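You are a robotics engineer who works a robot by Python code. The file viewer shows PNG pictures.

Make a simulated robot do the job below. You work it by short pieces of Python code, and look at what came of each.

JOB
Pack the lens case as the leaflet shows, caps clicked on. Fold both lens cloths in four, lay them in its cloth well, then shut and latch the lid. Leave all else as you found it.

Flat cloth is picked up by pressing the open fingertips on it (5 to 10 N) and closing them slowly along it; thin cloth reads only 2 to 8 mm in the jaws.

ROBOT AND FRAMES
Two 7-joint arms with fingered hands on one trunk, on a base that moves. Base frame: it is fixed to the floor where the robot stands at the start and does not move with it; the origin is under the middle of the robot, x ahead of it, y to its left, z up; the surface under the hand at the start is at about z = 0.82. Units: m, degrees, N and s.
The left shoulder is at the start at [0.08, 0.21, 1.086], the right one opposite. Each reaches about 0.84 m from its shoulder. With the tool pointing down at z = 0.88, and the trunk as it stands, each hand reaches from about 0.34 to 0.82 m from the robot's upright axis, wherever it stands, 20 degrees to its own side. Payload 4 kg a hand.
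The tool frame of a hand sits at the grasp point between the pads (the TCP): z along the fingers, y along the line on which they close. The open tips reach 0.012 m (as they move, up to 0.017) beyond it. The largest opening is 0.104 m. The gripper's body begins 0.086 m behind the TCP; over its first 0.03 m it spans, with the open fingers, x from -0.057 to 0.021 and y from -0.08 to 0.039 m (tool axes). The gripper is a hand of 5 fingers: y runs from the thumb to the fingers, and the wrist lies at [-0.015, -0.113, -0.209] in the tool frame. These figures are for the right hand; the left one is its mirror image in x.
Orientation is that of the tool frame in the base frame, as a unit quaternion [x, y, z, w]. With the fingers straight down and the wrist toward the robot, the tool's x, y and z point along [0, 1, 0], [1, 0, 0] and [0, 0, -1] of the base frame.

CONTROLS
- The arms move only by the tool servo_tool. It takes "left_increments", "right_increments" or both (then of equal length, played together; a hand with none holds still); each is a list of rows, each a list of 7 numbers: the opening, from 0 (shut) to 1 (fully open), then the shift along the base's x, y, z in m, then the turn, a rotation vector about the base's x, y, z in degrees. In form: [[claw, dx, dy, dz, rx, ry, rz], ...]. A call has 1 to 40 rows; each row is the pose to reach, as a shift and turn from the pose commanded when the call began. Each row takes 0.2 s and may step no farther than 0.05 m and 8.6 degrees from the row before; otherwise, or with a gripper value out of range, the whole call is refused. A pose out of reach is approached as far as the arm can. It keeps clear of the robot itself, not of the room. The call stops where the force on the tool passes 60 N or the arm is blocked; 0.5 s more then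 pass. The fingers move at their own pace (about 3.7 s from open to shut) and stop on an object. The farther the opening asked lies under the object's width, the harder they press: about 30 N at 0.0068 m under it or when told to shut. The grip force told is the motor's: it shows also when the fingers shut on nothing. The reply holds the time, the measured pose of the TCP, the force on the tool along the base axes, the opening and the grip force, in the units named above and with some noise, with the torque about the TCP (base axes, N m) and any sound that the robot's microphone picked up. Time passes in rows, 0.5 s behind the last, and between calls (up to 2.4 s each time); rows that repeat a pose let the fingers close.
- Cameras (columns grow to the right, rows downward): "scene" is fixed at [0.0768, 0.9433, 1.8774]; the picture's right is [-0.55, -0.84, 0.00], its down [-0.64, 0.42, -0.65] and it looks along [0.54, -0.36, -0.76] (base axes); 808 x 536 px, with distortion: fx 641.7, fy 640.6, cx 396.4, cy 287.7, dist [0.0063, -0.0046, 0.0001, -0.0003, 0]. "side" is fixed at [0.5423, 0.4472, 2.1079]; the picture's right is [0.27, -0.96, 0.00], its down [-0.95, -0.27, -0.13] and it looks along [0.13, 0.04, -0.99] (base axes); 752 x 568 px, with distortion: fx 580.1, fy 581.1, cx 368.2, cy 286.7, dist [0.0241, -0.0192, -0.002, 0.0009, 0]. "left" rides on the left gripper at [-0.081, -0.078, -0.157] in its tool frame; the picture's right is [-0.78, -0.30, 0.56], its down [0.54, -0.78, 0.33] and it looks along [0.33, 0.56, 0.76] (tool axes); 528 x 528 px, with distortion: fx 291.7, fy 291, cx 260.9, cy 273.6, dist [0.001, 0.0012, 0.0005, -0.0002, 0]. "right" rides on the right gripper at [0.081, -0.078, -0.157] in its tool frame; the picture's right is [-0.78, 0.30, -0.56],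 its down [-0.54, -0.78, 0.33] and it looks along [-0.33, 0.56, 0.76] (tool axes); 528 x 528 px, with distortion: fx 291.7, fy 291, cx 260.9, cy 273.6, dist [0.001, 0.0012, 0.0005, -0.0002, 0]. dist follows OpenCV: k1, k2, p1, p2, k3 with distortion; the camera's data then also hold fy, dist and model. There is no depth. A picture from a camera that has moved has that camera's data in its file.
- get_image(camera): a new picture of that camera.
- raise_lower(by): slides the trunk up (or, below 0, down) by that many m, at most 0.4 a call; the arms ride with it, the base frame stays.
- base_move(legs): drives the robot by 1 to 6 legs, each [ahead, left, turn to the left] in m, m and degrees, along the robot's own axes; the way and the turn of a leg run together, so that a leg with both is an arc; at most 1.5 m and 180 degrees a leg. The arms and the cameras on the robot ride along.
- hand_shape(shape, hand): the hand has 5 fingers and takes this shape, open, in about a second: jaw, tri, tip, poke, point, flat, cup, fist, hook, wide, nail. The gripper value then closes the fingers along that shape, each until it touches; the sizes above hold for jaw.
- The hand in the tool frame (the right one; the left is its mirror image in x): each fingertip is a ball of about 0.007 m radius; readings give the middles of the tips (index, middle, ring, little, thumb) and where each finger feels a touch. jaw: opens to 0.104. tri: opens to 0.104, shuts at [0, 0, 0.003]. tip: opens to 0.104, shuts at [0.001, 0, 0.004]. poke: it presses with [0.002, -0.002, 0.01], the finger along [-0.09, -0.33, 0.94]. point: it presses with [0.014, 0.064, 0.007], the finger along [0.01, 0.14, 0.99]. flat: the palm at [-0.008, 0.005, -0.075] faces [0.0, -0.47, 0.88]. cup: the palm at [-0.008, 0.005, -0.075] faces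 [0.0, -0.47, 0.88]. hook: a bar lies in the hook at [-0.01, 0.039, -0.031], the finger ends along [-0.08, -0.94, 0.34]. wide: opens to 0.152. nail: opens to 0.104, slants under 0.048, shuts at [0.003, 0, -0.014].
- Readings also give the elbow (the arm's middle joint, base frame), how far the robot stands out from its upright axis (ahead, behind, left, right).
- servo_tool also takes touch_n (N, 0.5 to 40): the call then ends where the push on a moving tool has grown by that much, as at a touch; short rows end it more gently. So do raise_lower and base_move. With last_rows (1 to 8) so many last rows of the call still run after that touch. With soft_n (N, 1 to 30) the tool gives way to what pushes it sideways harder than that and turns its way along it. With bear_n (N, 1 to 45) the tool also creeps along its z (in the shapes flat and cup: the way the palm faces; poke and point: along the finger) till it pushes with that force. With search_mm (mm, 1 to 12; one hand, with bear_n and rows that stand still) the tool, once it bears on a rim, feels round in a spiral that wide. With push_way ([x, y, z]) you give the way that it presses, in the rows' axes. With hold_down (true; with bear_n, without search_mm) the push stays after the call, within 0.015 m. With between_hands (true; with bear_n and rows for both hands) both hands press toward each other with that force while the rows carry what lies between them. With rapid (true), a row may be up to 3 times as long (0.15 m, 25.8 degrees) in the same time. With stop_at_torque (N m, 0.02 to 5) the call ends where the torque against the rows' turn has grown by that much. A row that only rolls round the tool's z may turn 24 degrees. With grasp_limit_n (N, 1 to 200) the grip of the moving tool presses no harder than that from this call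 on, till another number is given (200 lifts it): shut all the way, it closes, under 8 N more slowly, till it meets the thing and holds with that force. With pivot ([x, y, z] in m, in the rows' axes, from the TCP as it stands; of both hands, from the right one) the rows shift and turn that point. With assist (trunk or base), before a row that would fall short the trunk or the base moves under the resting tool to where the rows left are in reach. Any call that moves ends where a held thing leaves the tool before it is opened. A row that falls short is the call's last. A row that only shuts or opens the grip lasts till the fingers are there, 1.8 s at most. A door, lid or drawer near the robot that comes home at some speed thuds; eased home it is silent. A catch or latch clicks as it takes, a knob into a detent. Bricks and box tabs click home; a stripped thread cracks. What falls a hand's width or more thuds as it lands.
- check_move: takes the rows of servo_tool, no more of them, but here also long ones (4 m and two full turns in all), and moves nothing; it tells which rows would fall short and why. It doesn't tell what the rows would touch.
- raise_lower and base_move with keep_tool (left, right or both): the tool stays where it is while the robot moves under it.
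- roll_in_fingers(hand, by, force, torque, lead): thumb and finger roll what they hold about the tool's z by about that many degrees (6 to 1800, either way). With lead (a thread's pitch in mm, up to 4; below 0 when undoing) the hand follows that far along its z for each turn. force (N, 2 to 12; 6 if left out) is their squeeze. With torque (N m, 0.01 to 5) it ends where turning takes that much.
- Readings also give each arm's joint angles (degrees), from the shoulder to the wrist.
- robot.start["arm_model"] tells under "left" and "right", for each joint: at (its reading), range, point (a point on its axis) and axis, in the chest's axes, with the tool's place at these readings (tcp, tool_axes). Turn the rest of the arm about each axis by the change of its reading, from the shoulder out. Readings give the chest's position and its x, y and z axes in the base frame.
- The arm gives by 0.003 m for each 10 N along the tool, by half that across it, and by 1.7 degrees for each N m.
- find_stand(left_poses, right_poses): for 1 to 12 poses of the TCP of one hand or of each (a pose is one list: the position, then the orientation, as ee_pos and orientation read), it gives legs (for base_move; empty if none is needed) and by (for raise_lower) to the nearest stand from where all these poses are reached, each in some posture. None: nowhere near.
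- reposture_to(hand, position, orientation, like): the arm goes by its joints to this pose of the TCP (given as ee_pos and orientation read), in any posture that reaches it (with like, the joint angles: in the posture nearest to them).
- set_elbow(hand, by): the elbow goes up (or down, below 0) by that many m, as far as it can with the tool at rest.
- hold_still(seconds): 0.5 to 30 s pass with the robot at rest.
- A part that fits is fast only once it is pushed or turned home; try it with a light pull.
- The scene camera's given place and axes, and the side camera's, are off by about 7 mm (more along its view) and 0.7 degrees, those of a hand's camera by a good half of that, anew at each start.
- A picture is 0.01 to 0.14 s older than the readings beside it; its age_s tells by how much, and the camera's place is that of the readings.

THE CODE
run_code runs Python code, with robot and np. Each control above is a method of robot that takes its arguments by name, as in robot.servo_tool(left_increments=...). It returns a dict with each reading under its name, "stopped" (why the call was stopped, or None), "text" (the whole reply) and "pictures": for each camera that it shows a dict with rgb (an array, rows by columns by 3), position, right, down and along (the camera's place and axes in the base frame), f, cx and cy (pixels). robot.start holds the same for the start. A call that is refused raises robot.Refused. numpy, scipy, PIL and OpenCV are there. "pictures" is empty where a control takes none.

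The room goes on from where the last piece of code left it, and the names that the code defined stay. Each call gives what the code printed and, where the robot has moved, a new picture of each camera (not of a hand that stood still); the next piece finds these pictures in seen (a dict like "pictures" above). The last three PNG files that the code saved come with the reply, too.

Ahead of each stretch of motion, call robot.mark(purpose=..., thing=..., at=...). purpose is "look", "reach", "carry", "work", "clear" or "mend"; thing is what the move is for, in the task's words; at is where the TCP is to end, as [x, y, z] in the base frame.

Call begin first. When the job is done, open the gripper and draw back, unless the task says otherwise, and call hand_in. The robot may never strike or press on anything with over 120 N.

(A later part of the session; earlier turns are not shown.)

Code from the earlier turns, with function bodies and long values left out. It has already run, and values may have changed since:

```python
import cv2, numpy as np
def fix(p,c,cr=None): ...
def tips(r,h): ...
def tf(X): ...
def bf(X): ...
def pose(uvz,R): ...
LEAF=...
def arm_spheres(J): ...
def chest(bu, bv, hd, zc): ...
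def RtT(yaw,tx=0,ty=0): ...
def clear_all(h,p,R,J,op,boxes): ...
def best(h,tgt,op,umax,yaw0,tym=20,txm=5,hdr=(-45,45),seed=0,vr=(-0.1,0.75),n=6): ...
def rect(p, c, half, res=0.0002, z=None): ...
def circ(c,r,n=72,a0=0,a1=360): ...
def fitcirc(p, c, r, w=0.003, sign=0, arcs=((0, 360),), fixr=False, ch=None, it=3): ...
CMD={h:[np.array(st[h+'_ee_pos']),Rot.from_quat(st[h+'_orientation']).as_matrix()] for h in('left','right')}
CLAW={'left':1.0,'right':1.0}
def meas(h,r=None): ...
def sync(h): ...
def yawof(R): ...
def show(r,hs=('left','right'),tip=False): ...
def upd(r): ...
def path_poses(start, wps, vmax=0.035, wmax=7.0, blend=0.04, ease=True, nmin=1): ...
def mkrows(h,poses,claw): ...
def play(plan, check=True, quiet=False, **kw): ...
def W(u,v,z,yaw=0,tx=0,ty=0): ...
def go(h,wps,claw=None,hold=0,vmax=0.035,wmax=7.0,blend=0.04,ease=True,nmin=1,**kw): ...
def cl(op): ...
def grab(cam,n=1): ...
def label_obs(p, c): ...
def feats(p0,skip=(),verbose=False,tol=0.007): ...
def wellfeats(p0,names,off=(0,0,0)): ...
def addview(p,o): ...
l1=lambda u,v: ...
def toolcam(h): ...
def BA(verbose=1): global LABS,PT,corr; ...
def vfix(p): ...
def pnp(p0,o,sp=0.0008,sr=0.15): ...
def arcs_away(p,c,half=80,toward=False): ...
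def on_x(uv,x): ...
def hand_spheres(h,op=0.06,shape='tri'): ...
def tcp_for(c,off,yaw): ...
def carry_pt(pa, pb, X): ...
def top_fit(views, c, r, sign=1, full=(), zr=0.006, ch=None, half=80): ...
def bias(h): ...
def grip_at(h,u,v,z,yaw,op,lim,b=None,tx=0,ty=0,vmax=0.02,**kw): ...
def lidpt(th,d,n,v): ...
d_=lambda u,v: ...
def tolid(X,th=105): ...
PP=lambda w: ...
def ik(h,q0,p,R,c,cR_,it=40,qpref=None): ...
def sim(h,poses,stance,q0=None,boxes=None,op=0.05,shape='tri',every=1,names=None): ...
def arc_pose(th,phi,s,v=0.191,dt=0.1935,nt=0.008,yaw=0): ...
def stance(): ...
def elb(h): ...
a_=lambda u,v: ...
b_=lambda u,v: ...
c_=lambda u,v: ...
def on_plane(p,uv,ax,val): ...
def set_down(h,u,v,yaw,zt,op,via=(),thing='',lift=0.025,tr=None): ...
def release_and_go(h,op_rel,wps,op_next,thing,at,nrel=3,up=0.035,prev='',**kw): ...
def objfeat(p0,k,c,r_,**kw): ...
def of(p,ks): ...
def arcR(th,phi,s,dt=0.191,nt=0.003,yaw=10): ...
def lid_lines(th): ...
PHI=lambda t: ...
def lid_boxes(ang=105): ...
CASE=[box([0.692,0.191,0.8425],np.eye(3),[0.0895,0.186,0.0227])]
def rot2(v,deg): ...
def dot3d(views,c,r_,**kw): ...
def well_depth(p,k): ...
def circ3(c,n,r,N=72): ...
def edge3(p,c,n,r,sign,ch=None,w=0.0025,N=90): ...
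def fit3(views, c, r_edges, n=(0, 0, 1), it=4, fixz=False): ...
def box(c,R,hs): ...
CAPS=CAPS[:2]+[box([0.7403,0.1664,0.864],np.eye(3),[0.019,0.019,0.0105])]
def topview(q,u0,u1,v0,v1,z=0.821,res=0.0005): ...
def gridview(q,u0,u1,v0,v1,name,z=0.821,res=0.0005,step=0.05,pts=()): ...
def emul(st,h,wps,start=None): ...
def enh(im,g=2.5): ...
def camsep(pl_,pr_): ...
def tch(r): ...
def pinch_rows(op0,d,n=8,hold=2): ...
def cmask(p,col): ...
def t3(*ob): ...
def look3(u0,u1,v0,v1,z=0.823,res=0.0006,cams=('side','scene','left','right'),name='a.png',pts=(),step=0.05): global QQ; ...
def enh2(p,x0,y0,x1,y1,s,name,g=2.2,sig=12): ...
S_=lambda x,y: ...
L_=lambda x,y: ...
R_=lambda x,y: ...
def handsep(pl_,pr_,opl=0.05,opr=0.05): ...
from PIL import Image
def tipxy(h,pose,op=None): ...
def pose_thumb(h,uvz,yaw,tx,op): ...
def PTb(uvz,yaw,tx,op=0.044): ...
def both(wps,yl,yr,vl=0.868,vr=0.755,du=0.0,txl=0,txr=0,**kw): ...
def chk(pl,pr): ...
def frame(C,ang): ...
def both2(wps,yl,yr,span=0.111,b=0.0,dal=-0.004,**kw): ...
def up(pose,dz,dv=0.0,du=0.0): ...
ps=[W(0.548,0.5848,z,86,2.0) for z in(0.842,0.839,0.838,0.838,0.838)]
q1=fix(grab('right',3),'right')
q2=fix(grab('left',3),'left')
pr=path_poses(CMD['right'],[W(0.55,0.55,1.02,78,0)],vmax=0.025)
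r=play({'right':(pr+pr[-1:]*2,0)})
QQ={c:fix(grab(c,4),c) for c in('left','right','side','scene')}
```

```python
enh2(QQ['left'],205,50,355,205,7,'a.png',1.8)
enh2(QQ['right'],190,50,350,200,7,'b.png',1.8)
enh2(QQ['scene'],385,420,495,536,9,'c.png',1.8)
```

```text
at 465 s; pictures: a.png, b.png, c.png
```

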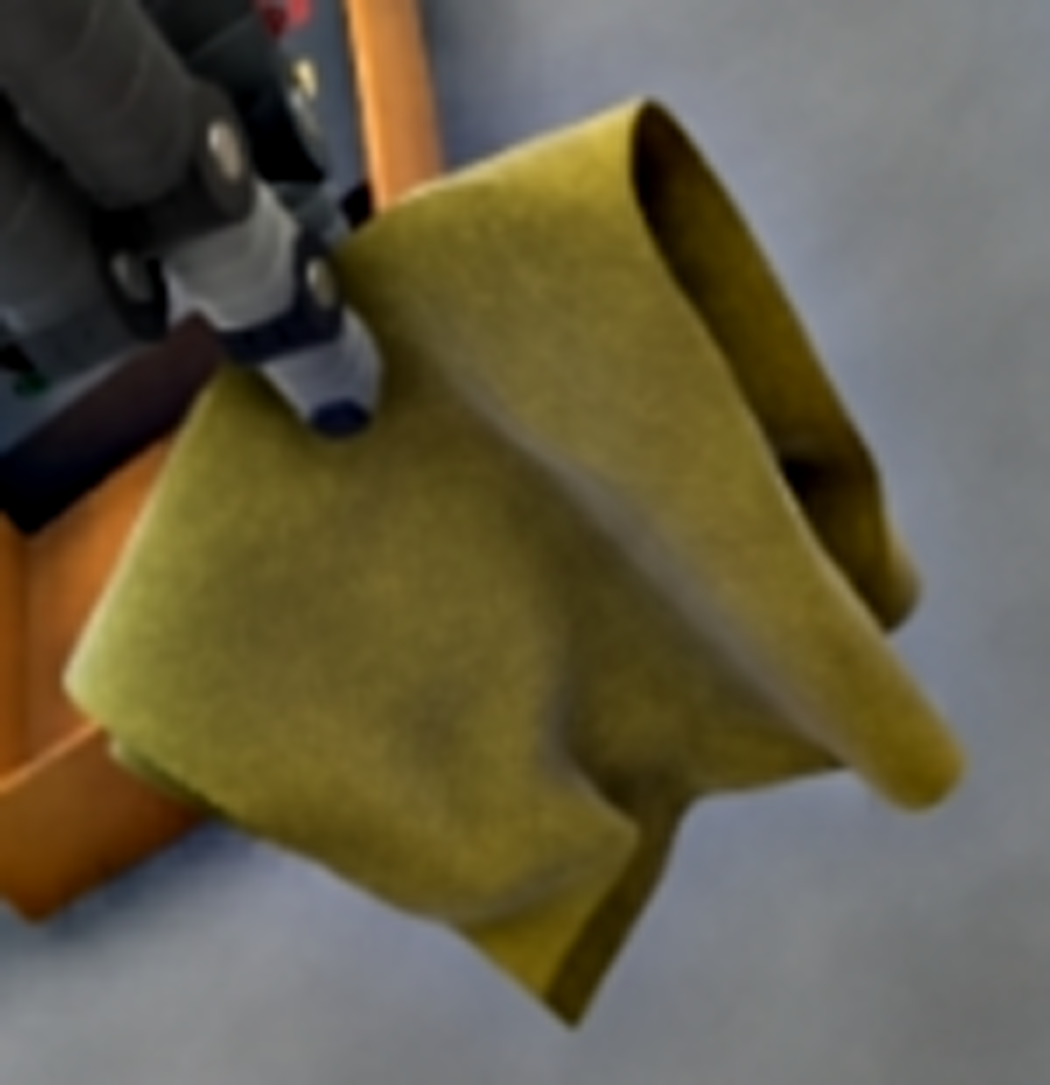

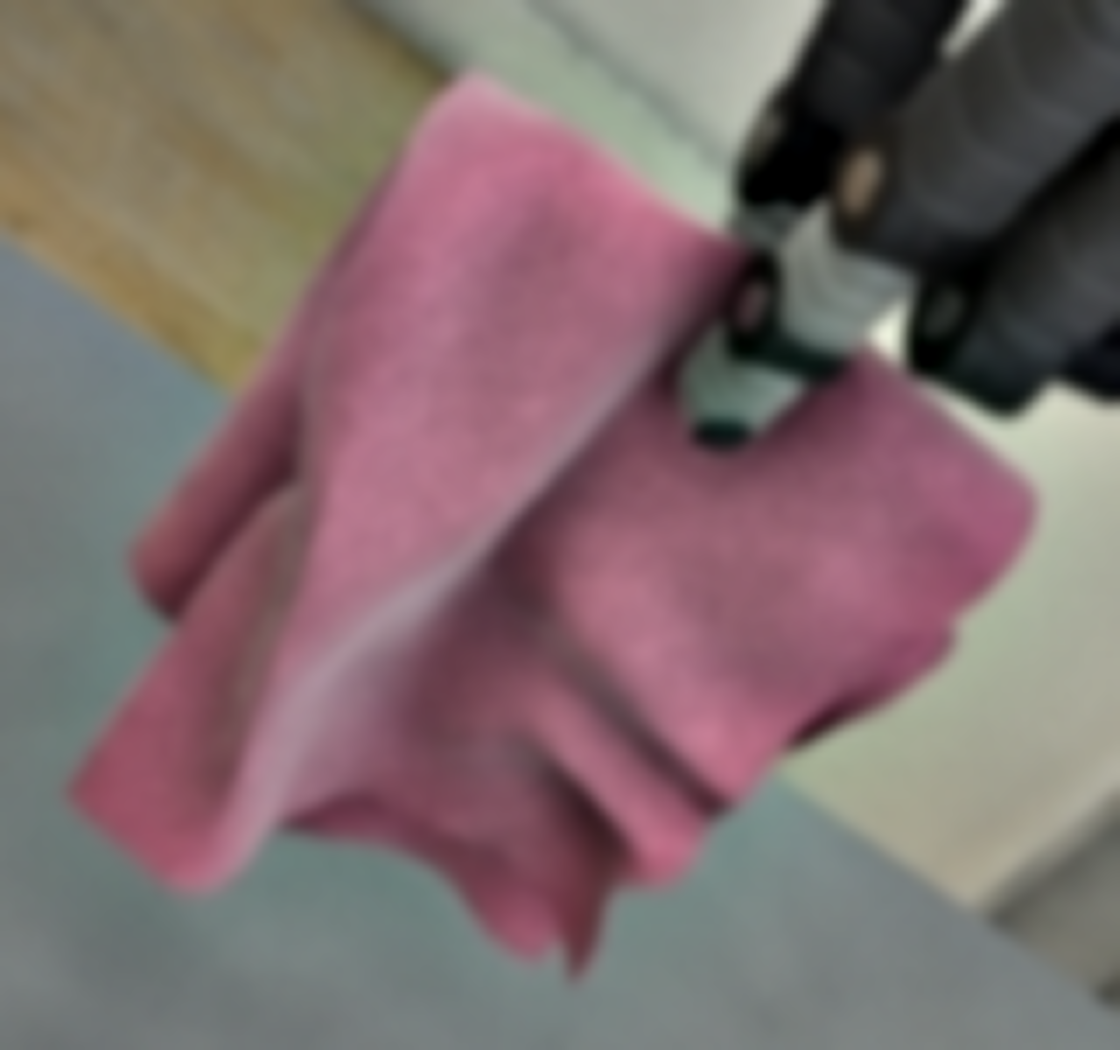

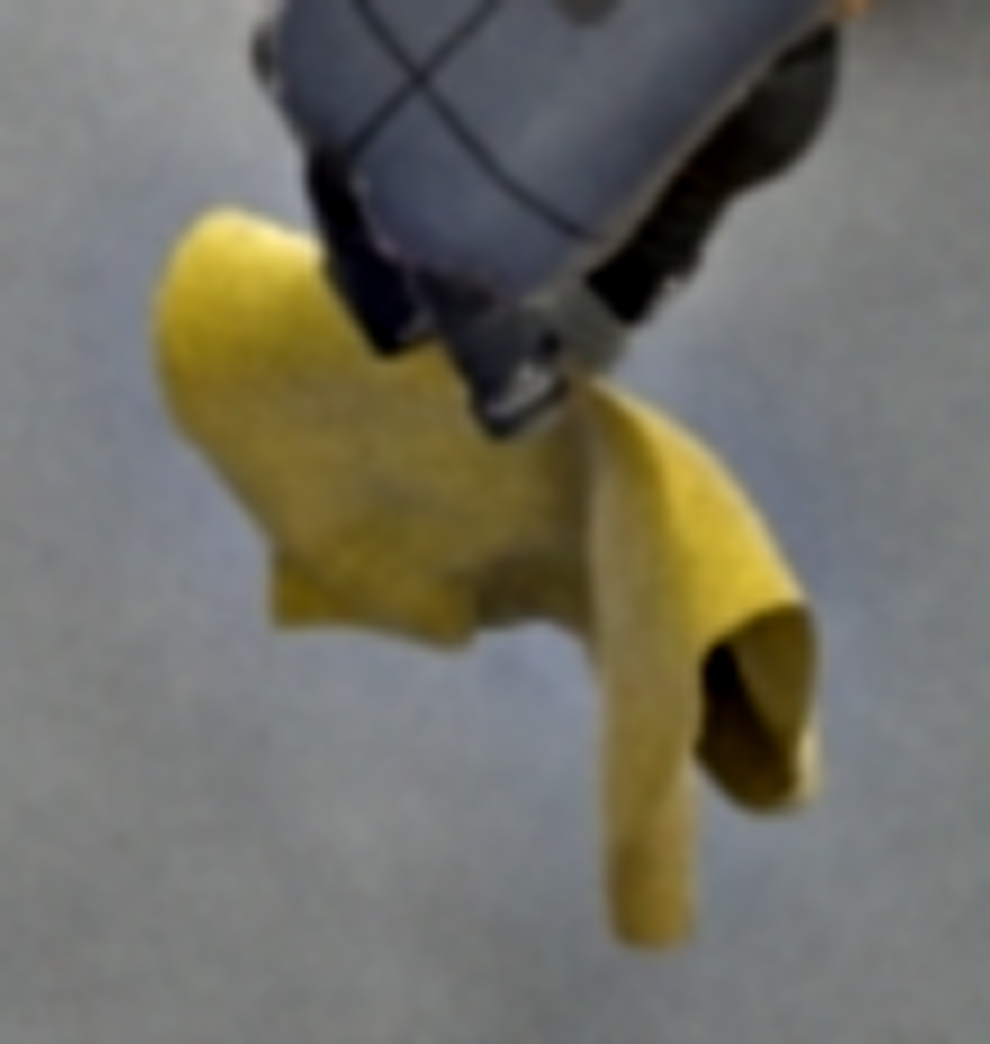

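```python
ql,qr,qs,qd=QQ['left'],QQ['right'],QQ['scene'],QQ['side']
print('pink; TCP',tf(meas('left')[0]))
print('ridge near end');t3((ql,(348,340)),(qr,(257,60.7)))
print('left half near bottom');t3((ql,(396,356)),(qr,(209,130)))
print('right half near corner');t3((ql,(379,307)),(qr,(200,163)))
print('ridge far end');t3((ql,(264,416)),(qr,(338,121)))
print('far end side');t3((qd,(70+320/9,350+122/9)),(qr,(338,121)))
print('bottom corner');t3((qd,(70+648/9,350+232/9)),(qr,(272,190)))
print('cone');t3((qd,(70+722/9,350+560/9)),(qr,(217,177)))
print('yellow; TCP',tf(meas('right')[0]))
print('ridge near');t3((ql,(205+645/7,50+100/7)),(qs,(385+800/9,420+610/9)),(qr,(195,276)))
print('ridge far');t3((ql,(205+65/7,50+680/7)),(qs,(385+200/9,420+230/9)))
print('index half near bottom');t3((ql,(205+935/7,50+790/7)),(qs,(385+650/9,420+945/9)))
print('thumb half near bottom');t3((ql,(205+905/7,50+610/7)),(qs,(385+785/9,420+808/9)))
print('index half corner');t3((ql,(205+575/7,50+1025/7)),(qs,(385+278/9,420+628/9)))
enh2(qr,110,255,310,410,6,'a.png',2.0); enh2(qd,205,360,290,450,10,'b.png',1.6)
```

```text
pink; TCP [0.5544 0.7963 1.017 ]
ridge near end
[0.5033 0.8151 1.0126] [[-0.1, 0.0], [-0.1, -0.0]]
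left half near bottom
[0.4967 0.8132 0.9105] [[-1.1, 0.1], [-0.6, -0.3]]
right half near corner
[0.5008 0.7665 0.8991] [[-1.0, 0.2], [-0.7, -0.3]]
ridge far end
[0.6045 0.8442 0.993 ] [[-34.4, -2.7], [-19.6, -3.9]]
far end side
[0.6142 0.8055 1.0198] [[-2.1, 2.4], [1.9, 4.8]]
bottom corner
[0.5958 0.7711 0.9183] [[0.5, -0.4], [-0.4, -0.9]]
cone
[0.5231 0.7527 0.9077] [[0.5, -0.6], [-0.7, -1.1]]
yellow; TCP [0.5498 0.5497 1.0161]
ridge near
[0.4927 0.5602 1.0196] [[-1.8, -2.9], [-3.6, -0.2], [-9.1, 1.2]]
ridge far
[0.6083 0.5661 0.9977] [[1.1, -0.8], [-1.0, -0.4]]
index half near bottom
[0.4992 0.5681 0.8859] [[1.2, -0.4], [-0.7, -0.8]]
thumb half near bottom
[0.4942 0.539  0.9005] [[0.7, -0.2], [-0.4, -0.4]]
index half corner
[0.5852 0.5649 0.8696] [[-0.7, 0.4], [0.6, 0.4]]
at 465 s; pictures: a.png, b.png
```

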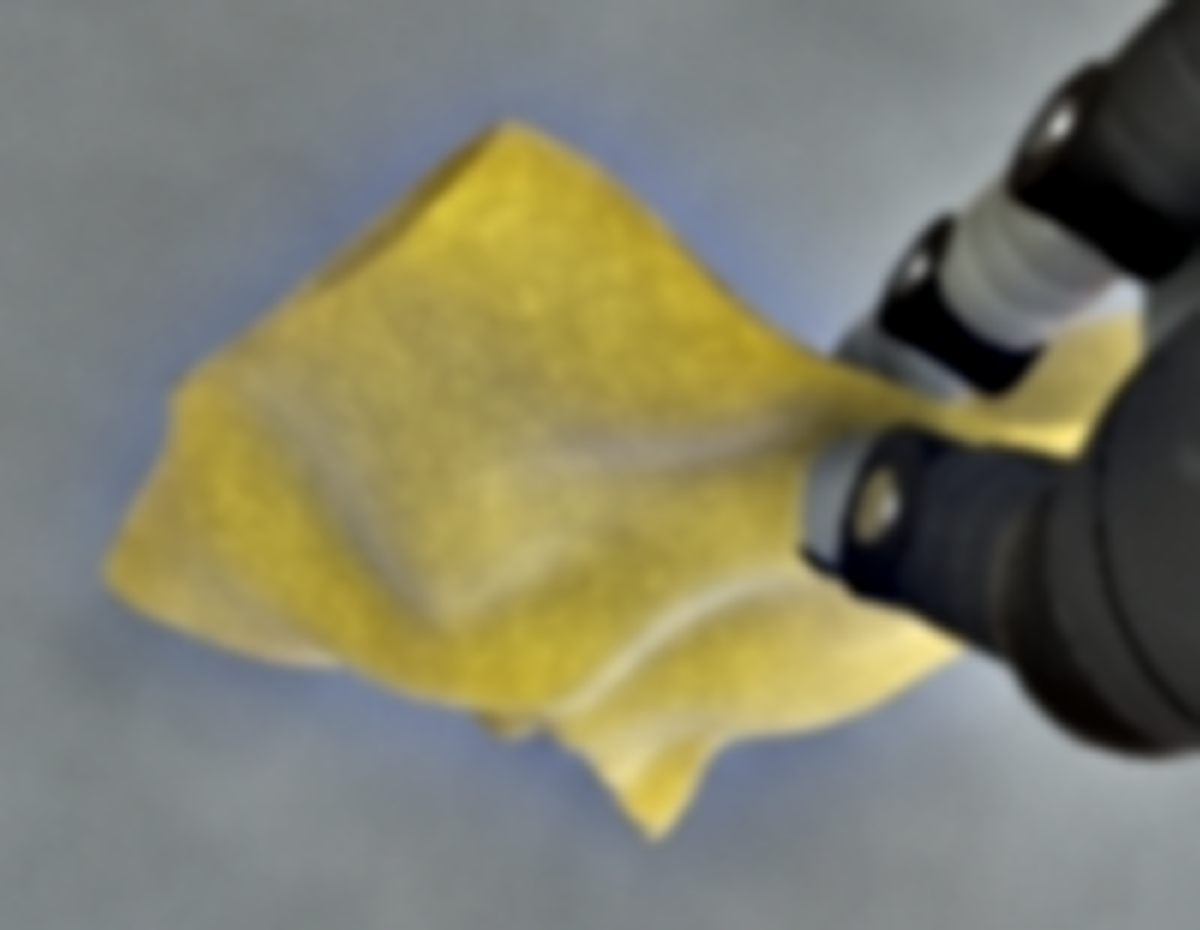

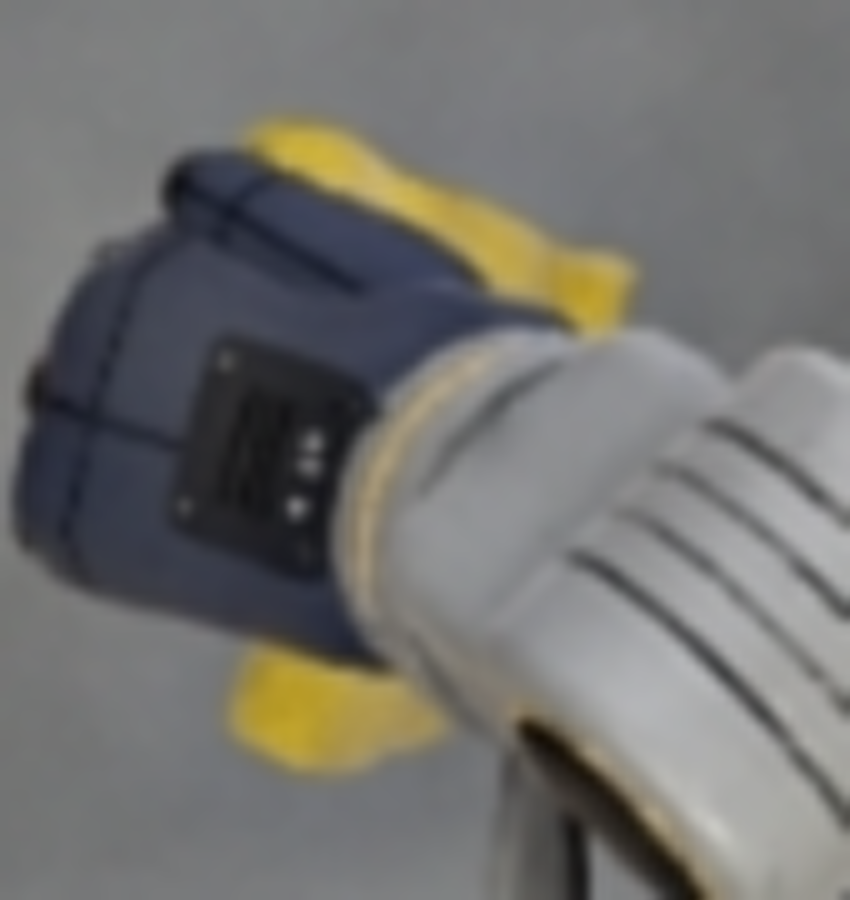

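```python
ST=(0.208,0.251)
wl=[W(0.692,0.435,0.95,-71,0),W(0.692,0.33,0.92,-71,-8),W(0.692,0.27,0.885,-71,-15),W(0.692,0.235,0.845,-71,-20),W(0.692,0.235,0.93,-71,-20),W(0.64,0.47,0.98,-50,0)]
print(emul(ST,'left',wl))
wr=[W(0.647,0.105,1.06,78,0),W(0.55,0.284,0.98,-15,0),W(0.65,0.284,0.93,-15,-12),W(0.735,0.284,0.89,-15,-25),W(0.75,0.284,0.855,-15,-25)]
print(emul(ST,'right',wr))
wr2=[W(0.647,0.105,1.06,78,0),W(0.692,0.43,1.0,75,0),W(0.692,0.33,0.93,75,0),W(0.692,0.22,0.89,75,0),W(0.692,0.22,0.855,75,0)]
print(emul(ST,'right',wr2))
```

```text
every row is in reach
every row is in reach
right hand would fall short: row 3 (row 3: the arm would meet the other arm; short by 0.08 m and 0.0 degrees; another posture of the arm reaches the last pose; with assist the robot looks for a place from which the rows are in reach)
at 466 s; pictures: scene, side
```

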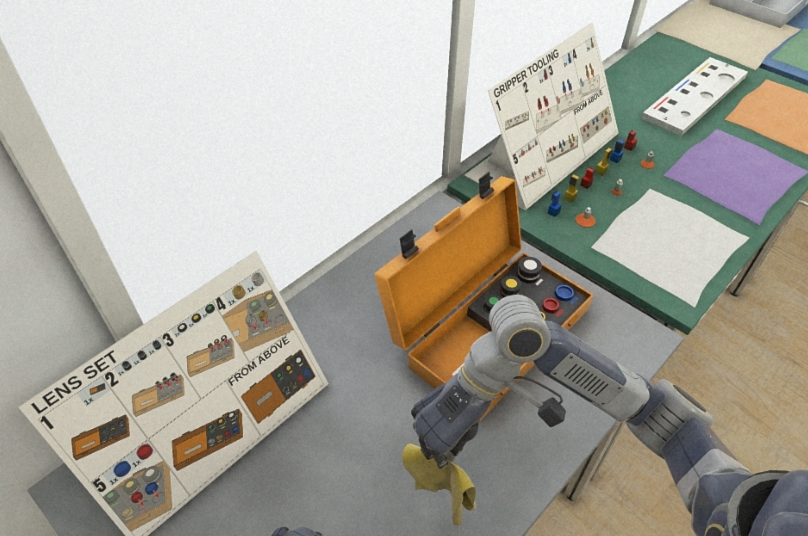

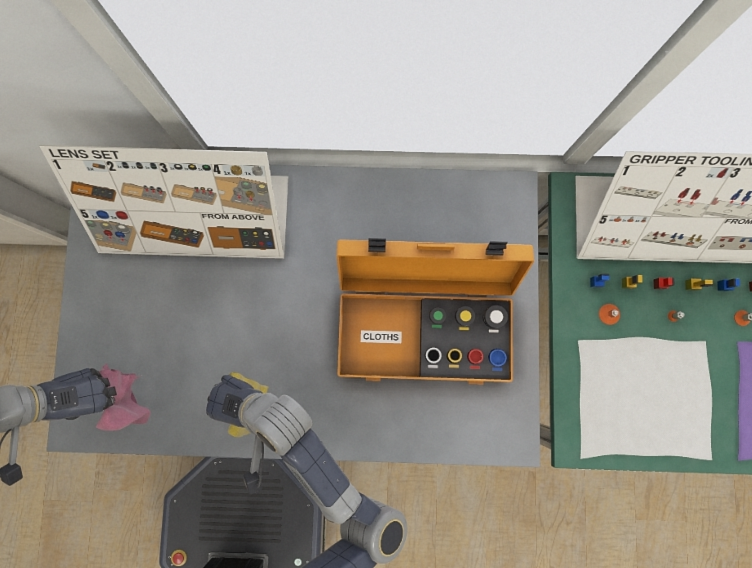

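```python
print(CASE, CAPS)
I3=np.eye(3)
def bx_(u0,u1,v0,v1,z0,z1): return box(np.array([(u0+u1)/2,(v0+v1)/2,(z0+z1)/2]),I3,[(u1-u0)/2,(v1-v0)/2,(z1-z0)/2])
WALLS=[bx_(0.6025,0.607,0.005,0.377,0.82,0.865),bx_(0.777,0.7815,0.005,0.377,0.82,0.865),bx_(0.6025,0.7815,0.372,0.377,0.82,0.865),bx_(0.6025,0.7815,0.005,0.196,0.82,0.857)]
BW=WALLS+CAPS+lid_boxes(105)+LEAF
st_=(0.208,0.251,0,1.2138)
sim('left',path_poses(wl[0],wl[1:4],vmax=0.025,ease=False),st_,boxes=BW,op=0.0,shape='tip')
sim('left',[wl[3]],st_,boxes=BW,op=0.025,shape='tip')
sim('right',path_poses(wr[0],wr[1:],vmax=0.03,ease=False),st_,boxes=BW,op=0.0,shape='tip',every=2)
sim('right',[wr[-1]],st_,boxes=BW,op=0.025,shape='tip')
```

```text
[(array([0.692 , 0.191 , 0.8425]), array([[1., 0., 0.],
       [0., 1., 0.],
       [0., 0., 1.]]), array([0.0895, 0.186 , 0.0227]))] [(array([0.74 , 0.043, 0.87 ]), array([[1., 0., 0.],
       [0., 1., 0.],
       [0., 0., 1.]]), array([0.024, 0.024, 0.017])), (array([0.74 , 0.107, 0.867]), array([[1., 0., 0.],
       [0., 1., 0.],
       [0., 0., 1.]]), array([0.021 , 0.021 , 0.0135])), (array([0.7403, 0.1664, 0.864 ]), array([[1., 0., 0.],
       [0., 1., 0.],
       [0., 0., 1.]]), array([0.019 , 0.019 , 0.0105]))]
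0 [0.692 0.413 0.944] q [ 56.  69. -82.  90.  94. -68. -43.] err 0.000 elbow [0.42 0.7  1.1 ] wrist [0.67 0.53 1.15] clr 0.070 at [ 0.04   0.022 -0.035]
1 [0.692 0.39  0.937] q [ 54.  65. -81.  91.  91. -67. -41.] err 0.000 elbow [0.43 0.69 1.09] wrist [0.67 0.51 1.14] clr 0.062 at [-0.001  0.007  0.004]
2 [0.692 0.368 0.931] q [ 52.  63. -81.  92.  88. -65. -40.] err 0.000 elbow [0.43 0.68 1.07] wrist [0.66 0.5  1.13] clr 0.054 at [-0.    -0.008  0.003]
3 [0.692 0.346 0.924] q [ 50.  60. -81.  92.  86. -63. -39.] err 0.000 elbow [0.43 0.67 1.06] wrist [0.66 0.48 1.12] clr 0.050 at [-0.    -0.008  0.003]
4 [0.692 0.325 0.915] q [ 48.  56. -80.  92.  83. -61. -39.] err 0.000 elbow [0.44 0.66 1.05] wrist [0.66 0.47 1.1 ] clr 0.053 at [-0.    -0.008  0.003]
5 [0.692 0.304 0.905] q [ 47.  53. -80.  91.  81. -59. -39.] err 0.000 elbow [0.43 0.65 1.03] wrist [0.66 0.45 1.09] clr 0.057 at [ 0.04   0.022 -0.035]
6 [0.692 0.285 0.892] q [ 45.  49. -79.  90.  79. -57. -41.] err 0.000 elbow [0.43 0.63 1.01] wrist [0.65 0.44 1.07] clr 0.055 at [ 0.04   0.022 -0.035]
7 [0.692 0.267 0.878] q [ 43.  45. -78.  88.  77. -55. -43.] err 0.000 elbow [0.42 0.62 1.  ] wrist [0.65 0.43 1.05] clr 0.052 at [ 0.04   0.022 -0.035]
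8 [0.692 0.25  0.862] q [ 42.  41. -77.  86.  77. -52. -47.] err 0.000 elbow [0.42 0.6  0.98] wrist [0.65 0.42 1.03] clr 0.036 at [-0.001  0.022 -0.012]
9 [0.692 0.235 0.845] q [ 40.  37. -76.  83.  77. -50. -51.] err 0.000 elbow [0.41 0.59 0.97] wrist [0.65 0.41 1.  ] clr 0.016 at [-0.001  0.022 -0.012]
0 [0.692 0.235 0.845] q [ 42.  46. -88.  83.  86. -40. -49.] err 0.000 elbow [0.43 0.62 1.01] wrist [0.65 0.41 1.  ] clr 0.010 at [-0.001  0.03  -0.012]
0 [0.64  0.118 1.054] q [ 49.  68. -59. 104.  89. -90. -22.] err 0.000 elbow [ 0.45 -0.18  1.09] wrist [0.62 0.01 1.26] clr 0.144 at [-0.04   0.022 -0.035]
2 [0.626 0.144 1.042] q [ 52.  73. -69. 114.  82. -78.  -1.] err 0.000 elbow [ 0.45 -0.2   1.12] wrist [0.58 0.04 1.25] clr 0.153 at [-0.04   0.022 -0.035]
4 [0.611 0.171 1.031] q [ 49.  78. -76. 121.  70. -75.  26.] err 0.000 elbow [ 0.46 -0.19  1.14] wrist [0.54 0.08 1.24] clr 0.155 at [ 0.    -0.008  0.003]
6 [0.597 0.197 1.019] q [ 40.  82. -82. 126.  58. -79.  54.] err 0.000 elbow [ 0.5  -0.17  1.17] wrist [0.51 0.13 1.23] clr 0.143 at [0.001 0.007 0.004]
8 [0.583 0.223 1.007] q [ 28.  87. -88. 126.  52. -88.  81.] err 0.000 elbow [ 0.54 -0.12  1.2 ] wrist [0.48 0.18 1.22] clr 0.132 at [0.001 0.007 0.004]
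10 [0.569 0.249 0.996] q [ 13.  93. -94. 122.  55. -96. 106.] err 0.000 elbow [ 0.57 -0.05  1.23] wrist [0.46 0.23 1.2 ] clr 0.122 at [0.001 0.007 0.004]
12 [0.557 0.275 0.983] q [  -0.   97. -100.  115.   62. -100.  125.] err 0.000 elbow [0.58 0.02 1.25] wrist [0.44 0.28 1.19] clr 0.114 at [0.001 0.007 0.004]
14 [0.585 0.284 0.962] q [  -5.   95. -106.  108.   58. -100.  129.] err 0.000 elbow [0.58 0.04 1.25] wrist [0.46 0.3  1.16] clr 0.087 at [0.001 0.007 0.004]
16 [0.638 0.284 0.936] q [  -4.   88. -109.  101.   45.  -99.  124.] err 0.000 elbow [0.59 0.04 1.21] wrist [0.49 0.31 1.12] clr 0.063 at [ 0.    -0.008  0.003]
18 [0.69  0.284 0.911] q [  -3.   79. -109.   92.   28.  -98.  118.] err 0.000 elbow [0.58 0.03 1.16] wrist [0.52 0.31 1.07] clr 0.069 at [ 0.    -0.023 -0.017]
20 [0.736 0.284 0.879] q [  -2.   67. -104.   81.   10.  -94.  111.] err 0.000 elbow [0.56 0.03 1.1 ] wrist [0.55 0.32 1.02] clr 0.028 at [0.001 0.007 0.004]
21 [0.75  0.284 0.855] q [  -2.   60. -100.   76.    2.  -90.  108.] err 0.000 elbow [0.55 0.03 1.07] wrist [0.56 0.32 1.  ] clr 0.008 at [ 0.001  0.022 -0.012]
0 [0.75  0.284 0.855] q [ -9.  32. -57.  76. -34. -82.  81.] err 0.000 elbow [0.44 0.05 0.95] wrist [0.56 0.32 1.  ] clr 0.001 at [0.001 0.02  0.004]
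at 466 s; pictures: none, as the robot has not moved
```

```python
robot.mark(purpose='carry',thing='lens cloths',at=[float(x) for x in bf([0.692,0.44,0.96])])
pl=path_poses(CMD['left'],[W(0.595,0.887,0.962,-71,0)],vmax=0.025); pr=path_poses(CMD['right'],[W(0.53,0.53,1.06,70,0)],vmax=0.025,wmax=3,nmin=len(pl))
r=play({'left':(pl,0),'right':(pr,0)})
s=stance(); print(s)
r=upd(robot.base_move(legs=[[float(0.208-s[0]),float(0.251-s[1]),0.0]])); sync('left'); sync('right'); show(r); print(stance())
```

```text
t 467.5 stopped: None
  left uvz [0.595  0.8883 0.9583] cmd [0.595 0.887 0.962] yaw -70.8 z [-0.002  0.002 -1.   ] F [-1.2 -0.1 -0.2] T [0.03, -0.37, -0.11] open 0.0 grip 12.8 q [59.1, 73.4, -82.3, 90.6, 98.3, -69.9, -44.1]
  right uvz [0.5299 0.5296 1.0555] cmd [0.53 0.53 1.06] yaw 70.0 z [-0.001 -0.004 -1.   ] F [-1.1  0.2 -3.4] T [0.14, -0.03, 0.0] open 0.0 grip 12.6 q [50.3, 61.1, -49.7, 106.4, 85.8, -100.5, -25.2]
  | left joints allow a turn about the tool's z of: [140.0, -190.0]
  | right joints allow a turn about the tool's z of: [150.0, -130.0]
(np.float64(0.11112497519933029), np.float64(0.6978454269298812), -0.09999999999999964, np.float64(1.2121))
t 470.4 stopped: None
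  left uvz [0.689  0.4324 0.9584] cmd [0.689  0.4324 0.9584] yaw -70.8 z [ 0.  0. -1.] F [-1.5  0.6  1.5] T [0.07, -0.34, 0.12] open 0.0 grip 13.2 q [59.0, 73.4, -82.3, 90.6, 98.2, -69.8, -44.0]
  right uvz [0.6232 0.0747 1.0563] cmd [0.6232 0.0747 1.0563] yaw 70.2 z [-0.002 -0.006 -1.   ] F [ 2.  -0.5 -2.3] T [0.17, 0.14, 0.16] open 0.0 grip 12.6 q [50.3, 61.2, -49.6, 106.5, 85.9, -100.5, -25.1]
(np.float64(0.20483752630366475), np.float64(0.24285927574996072), -0.3000000000000007, np.float64(1.2122))
at 471 s; pictures: scene, right, left, side
```

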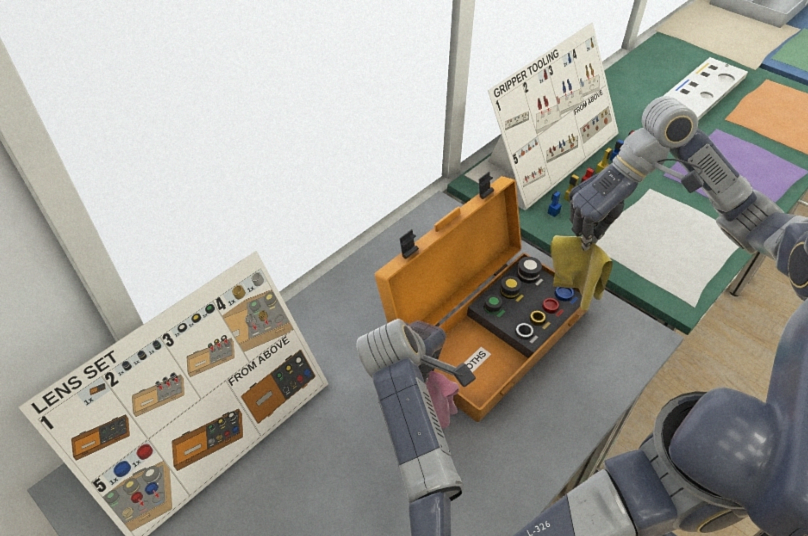

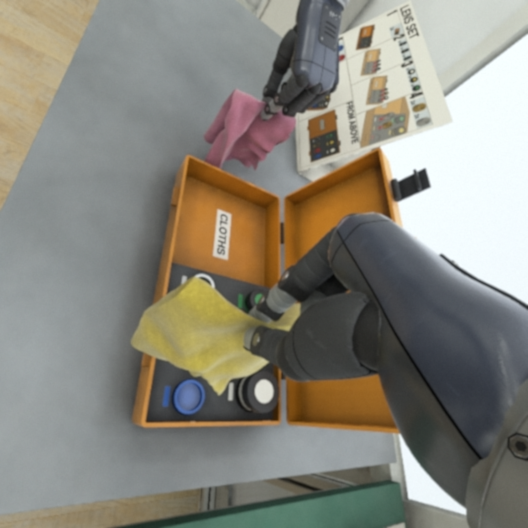

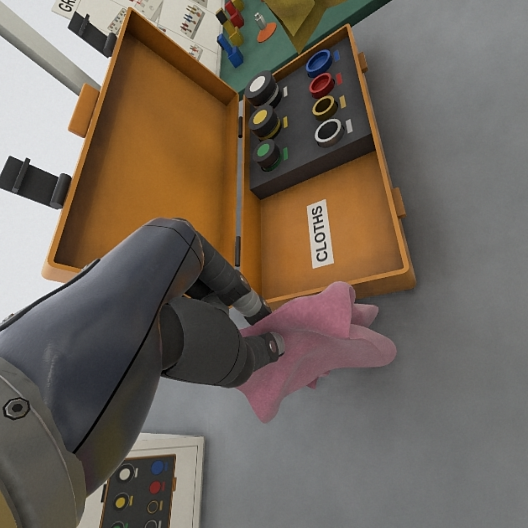

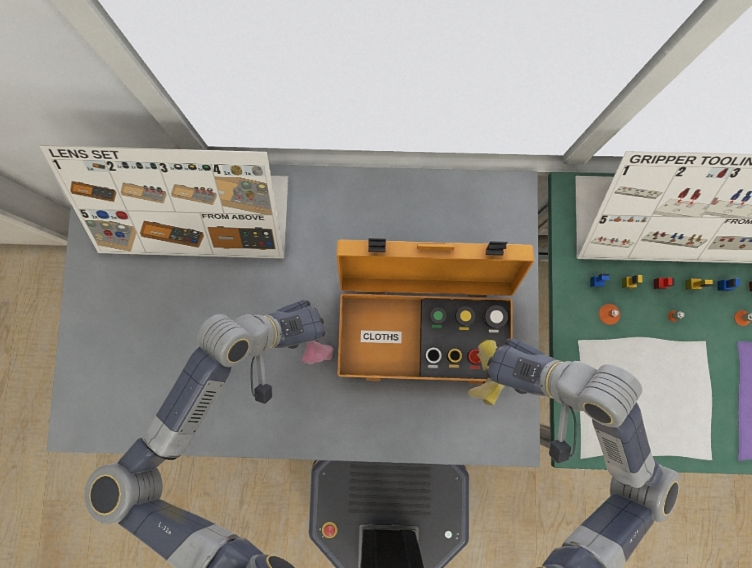

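```python
robot.mark(purpose='carry',thing='pink lens cloth',at=[float(x) for x in bf([0.692,0.24,0.845])])
pl=path_poses(CMD['left'],[W(0.692,0.385,0.925,-71,-6),W(0.692,0.335,0.900,-71,-12),W(0.692,0.298,0.888,-71,-16)],vmax=0.015,wmax=3,blend=0.02)
sim('left',pl,stance(),boxes=BW,op=0.0,shape='tip',every=3)
r=play({'left':(pl,0)})
QQ={c:fix(grab(c,4),c) for c in('left','right','side','scene')}
Image.fromarray(np.hstack([QQ['left']['rgb'],QQ['right']['rgb']])).resize((1900,950),Image.LANCZOS).save('b.png')
enh2(QQ['right'],150,110,330,290,6,'a.png',1.6)
```

```text
0 [0.689 0.427 0.955] q [ 58.  71. -81.  90.  96. -71. -44.] err 0.000 elbow [0.42 0.7  1.11] wrist [0.67 0.54 1.16] clr 0.081 at [ 0.04   0.022 -0.035]
3 [0.691 0.393 0.931] q [ 56.  62. -79.  90.  91. -68. -45.] err 0.000 elbow [0.41 0.68 1.07] wrist [0.66 0.52 1.13] clr 0.056 at [-0.001  0.007  0.004]
6 [0.692 0.356 0.91 ] q [ 54.  54. -78.  90.  86. -65. -46.] err 0.000 elbow [0.41 0.66 1.04] wrist [0.66 0.5  1.1 ] clr 0.034 at [-0.    -0.008  0.003]
9 [0.692 0.317 0.894] q [ 51.  47. -76.  89.  82. -62. -48.] err 0.000 elbow [0.41 0.63 1.01] wrist [0.65 0.47 1.07] clr 0.040 at [-0.    -0.023 -0.017]
11 [0.692 0.298 0.888] q [ 49.  44. -75.  89.  80. -61. -48.] err 0.000 elbow [0.4  0.62 0.99] wrist [0.65 0.46 1.06] clr 0.049 at [-0.    -0.023 -0.017]
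t 474.1 stopped: None
  left uvz [0.6917 0.2974 0.8884] cmd [0.692 0.298 0.888] yaw -71.2 z [ 0.088 -0.26  -0.962] F [-1.  -0.4 -0.1] T [0.01, -0.17, 0.15] open 0.0 grip 13.4 q [51.6, 55.0, -87.9, 89.7, 90.5, -49.7, -47.0]
  | left joints allow a turn about the tool's z of: [150.0, -190.0]
at 474 s; pictures: scene, left, side, b.png, a.png
```

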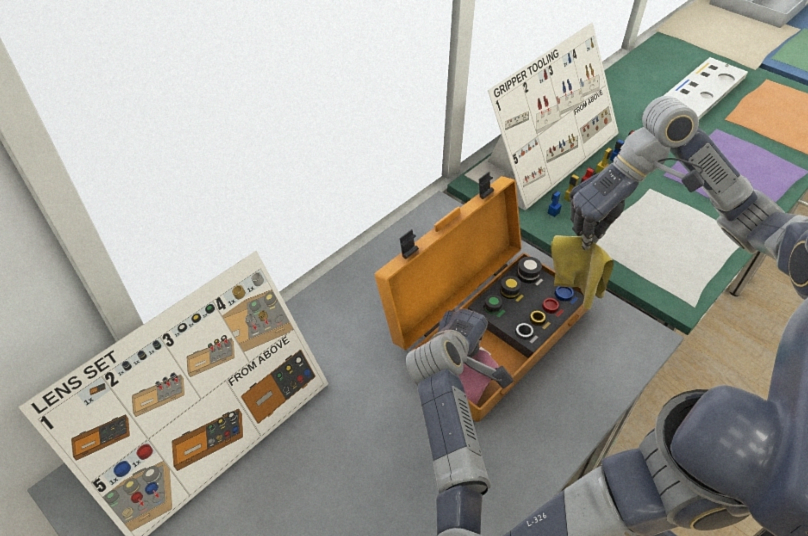

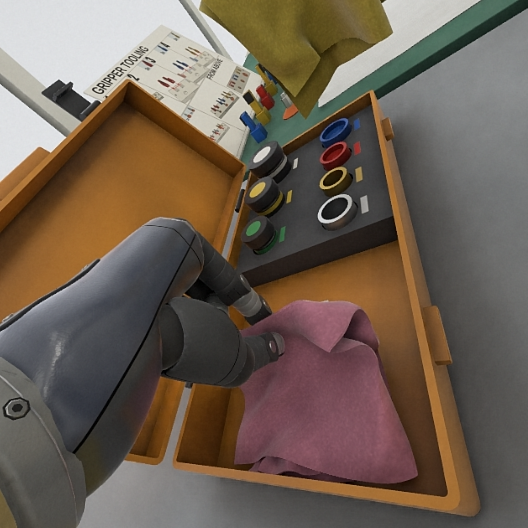

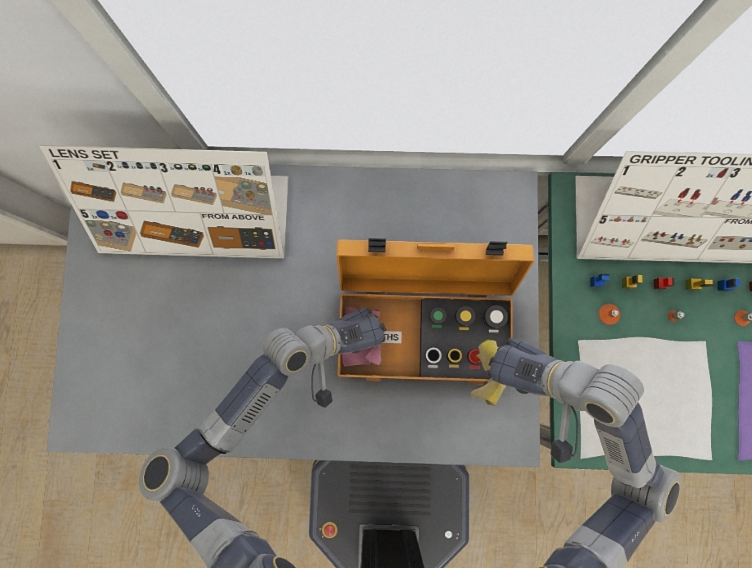

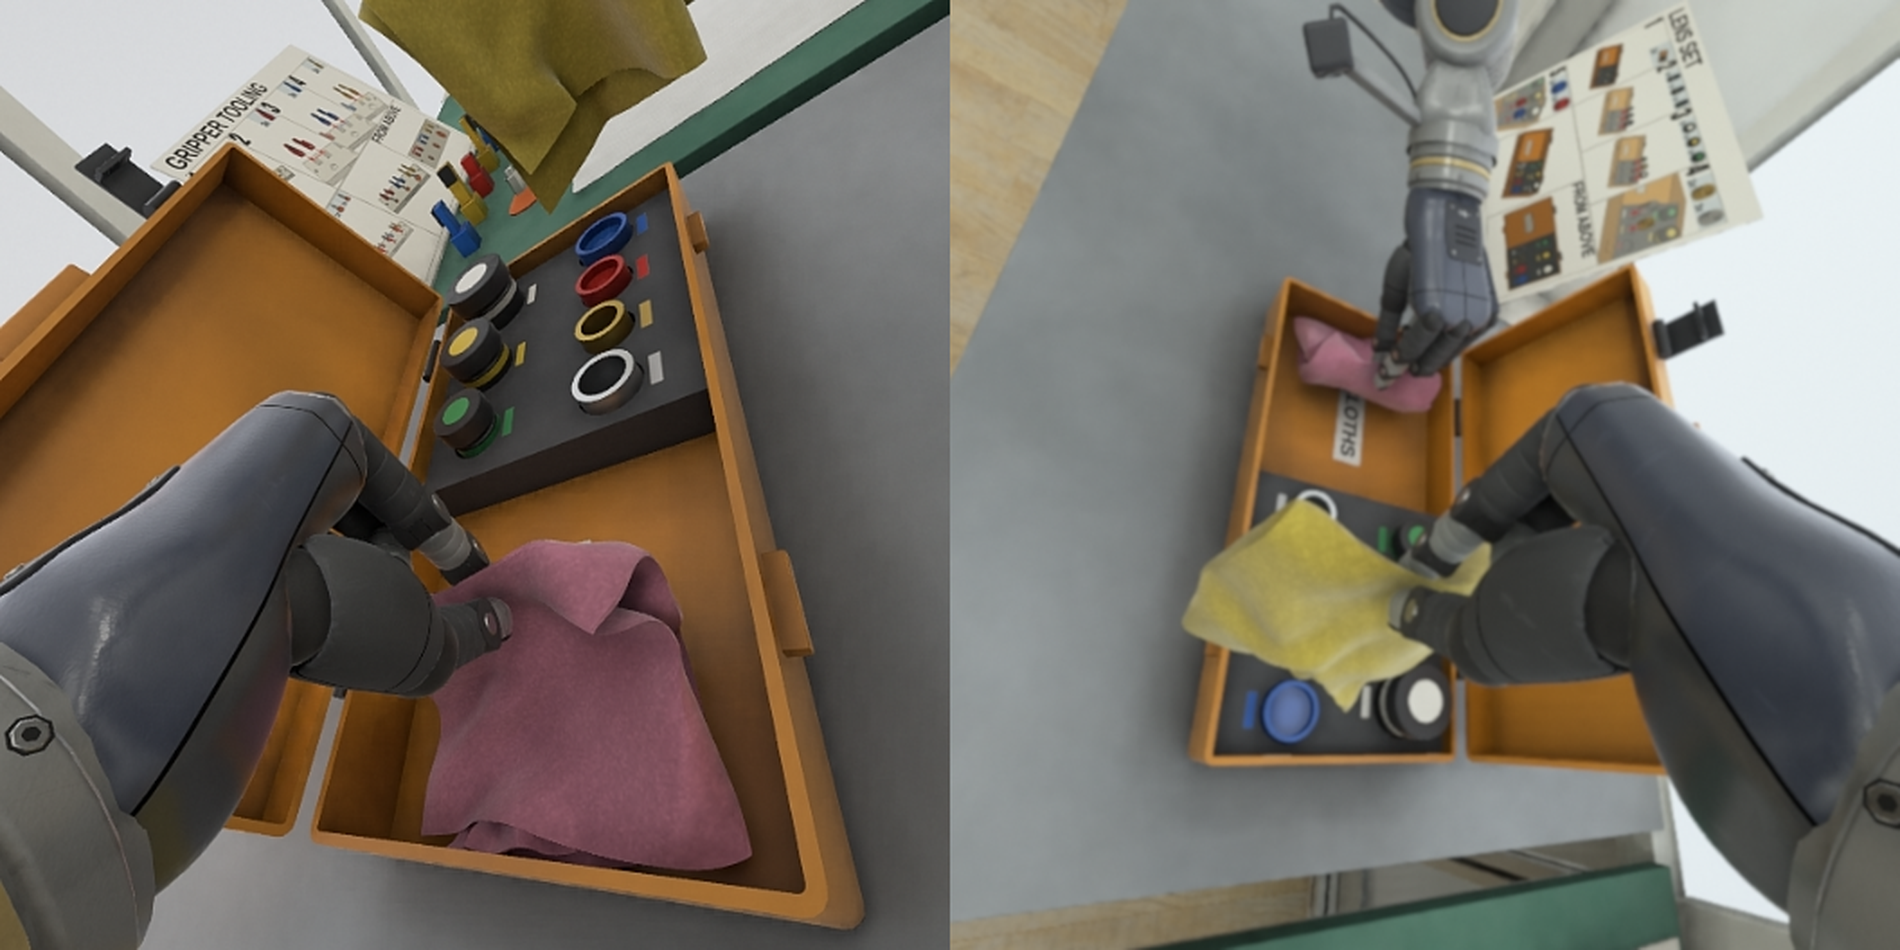

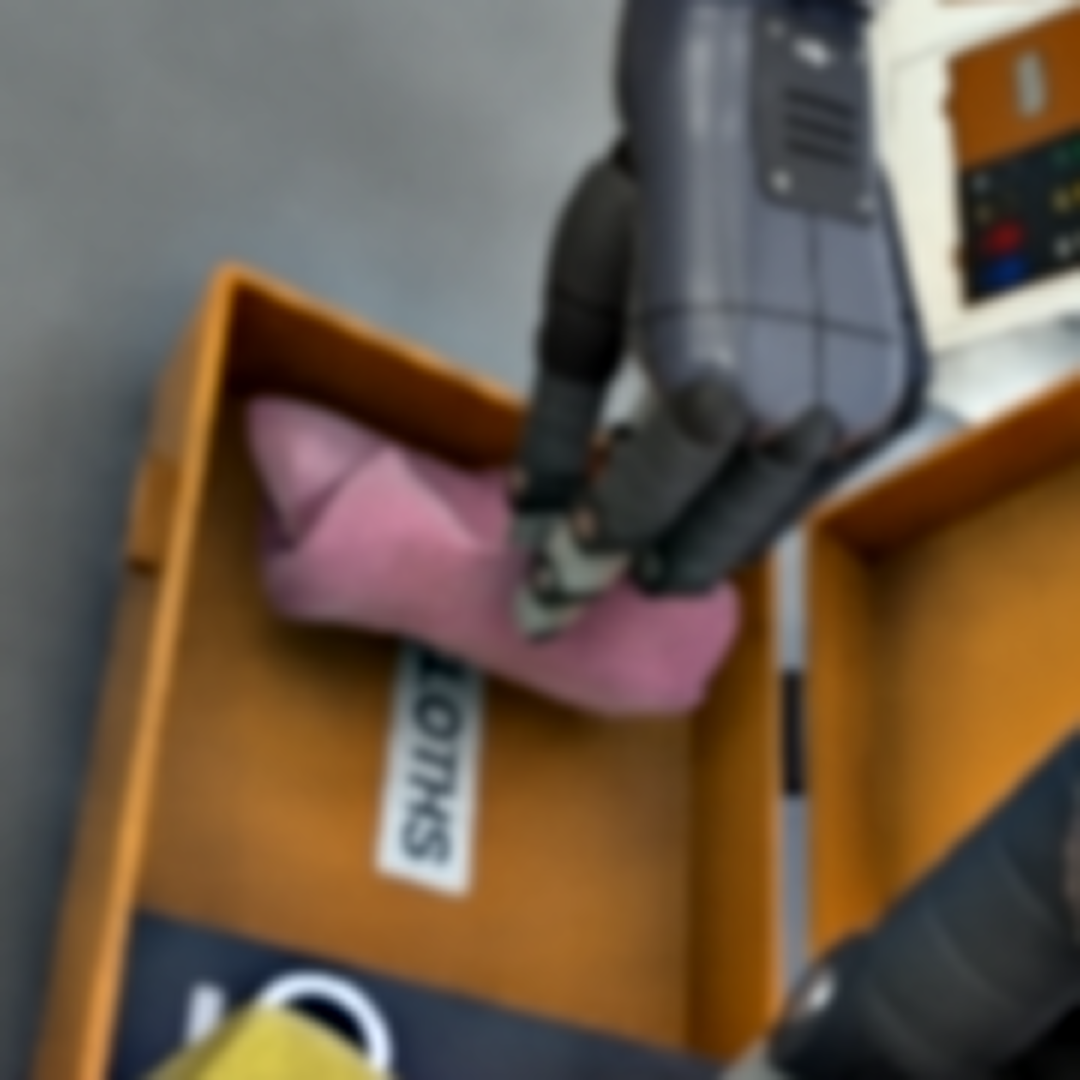

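```python
pl=path_poses(CMD['left'],[W(0.692,0.262,0.868,-71,-19),W(0.692,0.238,0.845,-71,-22)],vmax=0.013,wmax=3,blend=0.015)
sim('left',pl,stance(),boxes=BW,op=0.02,shape='tip',every=3)
r=play({'left':(pl,0)})
QQ={c:fix(grab(c,4),c) for c in('left','right','side','scene')}
enh2(QQ['left'],180,240,480,528,4,'b.png',1.5)
enh2(QQ['right'],150,110,330,290,6,'a.png',1.6)
```

```text
0 [0.692 0.294 0.886] q [ 51.  52. -85.  89.  88. -52. -48.] err 0.000 elbow [0.42 0.64 1.03] wrist [0.65 0.46 1.05] clr 0.044 at [-0.    -0.03  -0.017]
3 [0.692 0.266 0.87 ] q [ 47.  43. -80.  87.  82. -53. -50.] err 0.000 elbow [0.41 0.61 0.99] wrist [0.65 0.44 1.03] clr 0.048 at [-0.001  0.017  0.004]
6 [0.692 0.241 0.848] q [ 44.  36. -75.  83.  79. -52. -56.] err 0.000 elbow [0.4  0.58 0.97] wrist [0.65 0.42 1.  ] clr 0.019 at [-0.001  0.028 -0.012]
7 [0.692 0.238 0.845] q [ 43.  34. -73.  83.  79. -52. -57.] err 0.000 elbow [0.39 0.57 0.96] wrist [0.65 0.42 1.  ] clr 0.015 at [-0.001  0.028 -0.012]
t 476.1 stopped: None
  left uvz [0.6913 0.2372 0.8452] cmd [0.692 0.238 0.845] yaw -71.1 z [ 0.125 -0.348 -0.929] F [-1.   1.2  0.9] T [-0.05, -0.14, -0.11] open 0.0 grip 13.1 q [45.5, 46.2, -89.3, 83.7, 89.5, -40.0, -53.5]
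  | left joints allow a turn about the tool's z of: [140.0, -200.0]
at 477 s; pictures: scene, left, side, b.png, a.png
```

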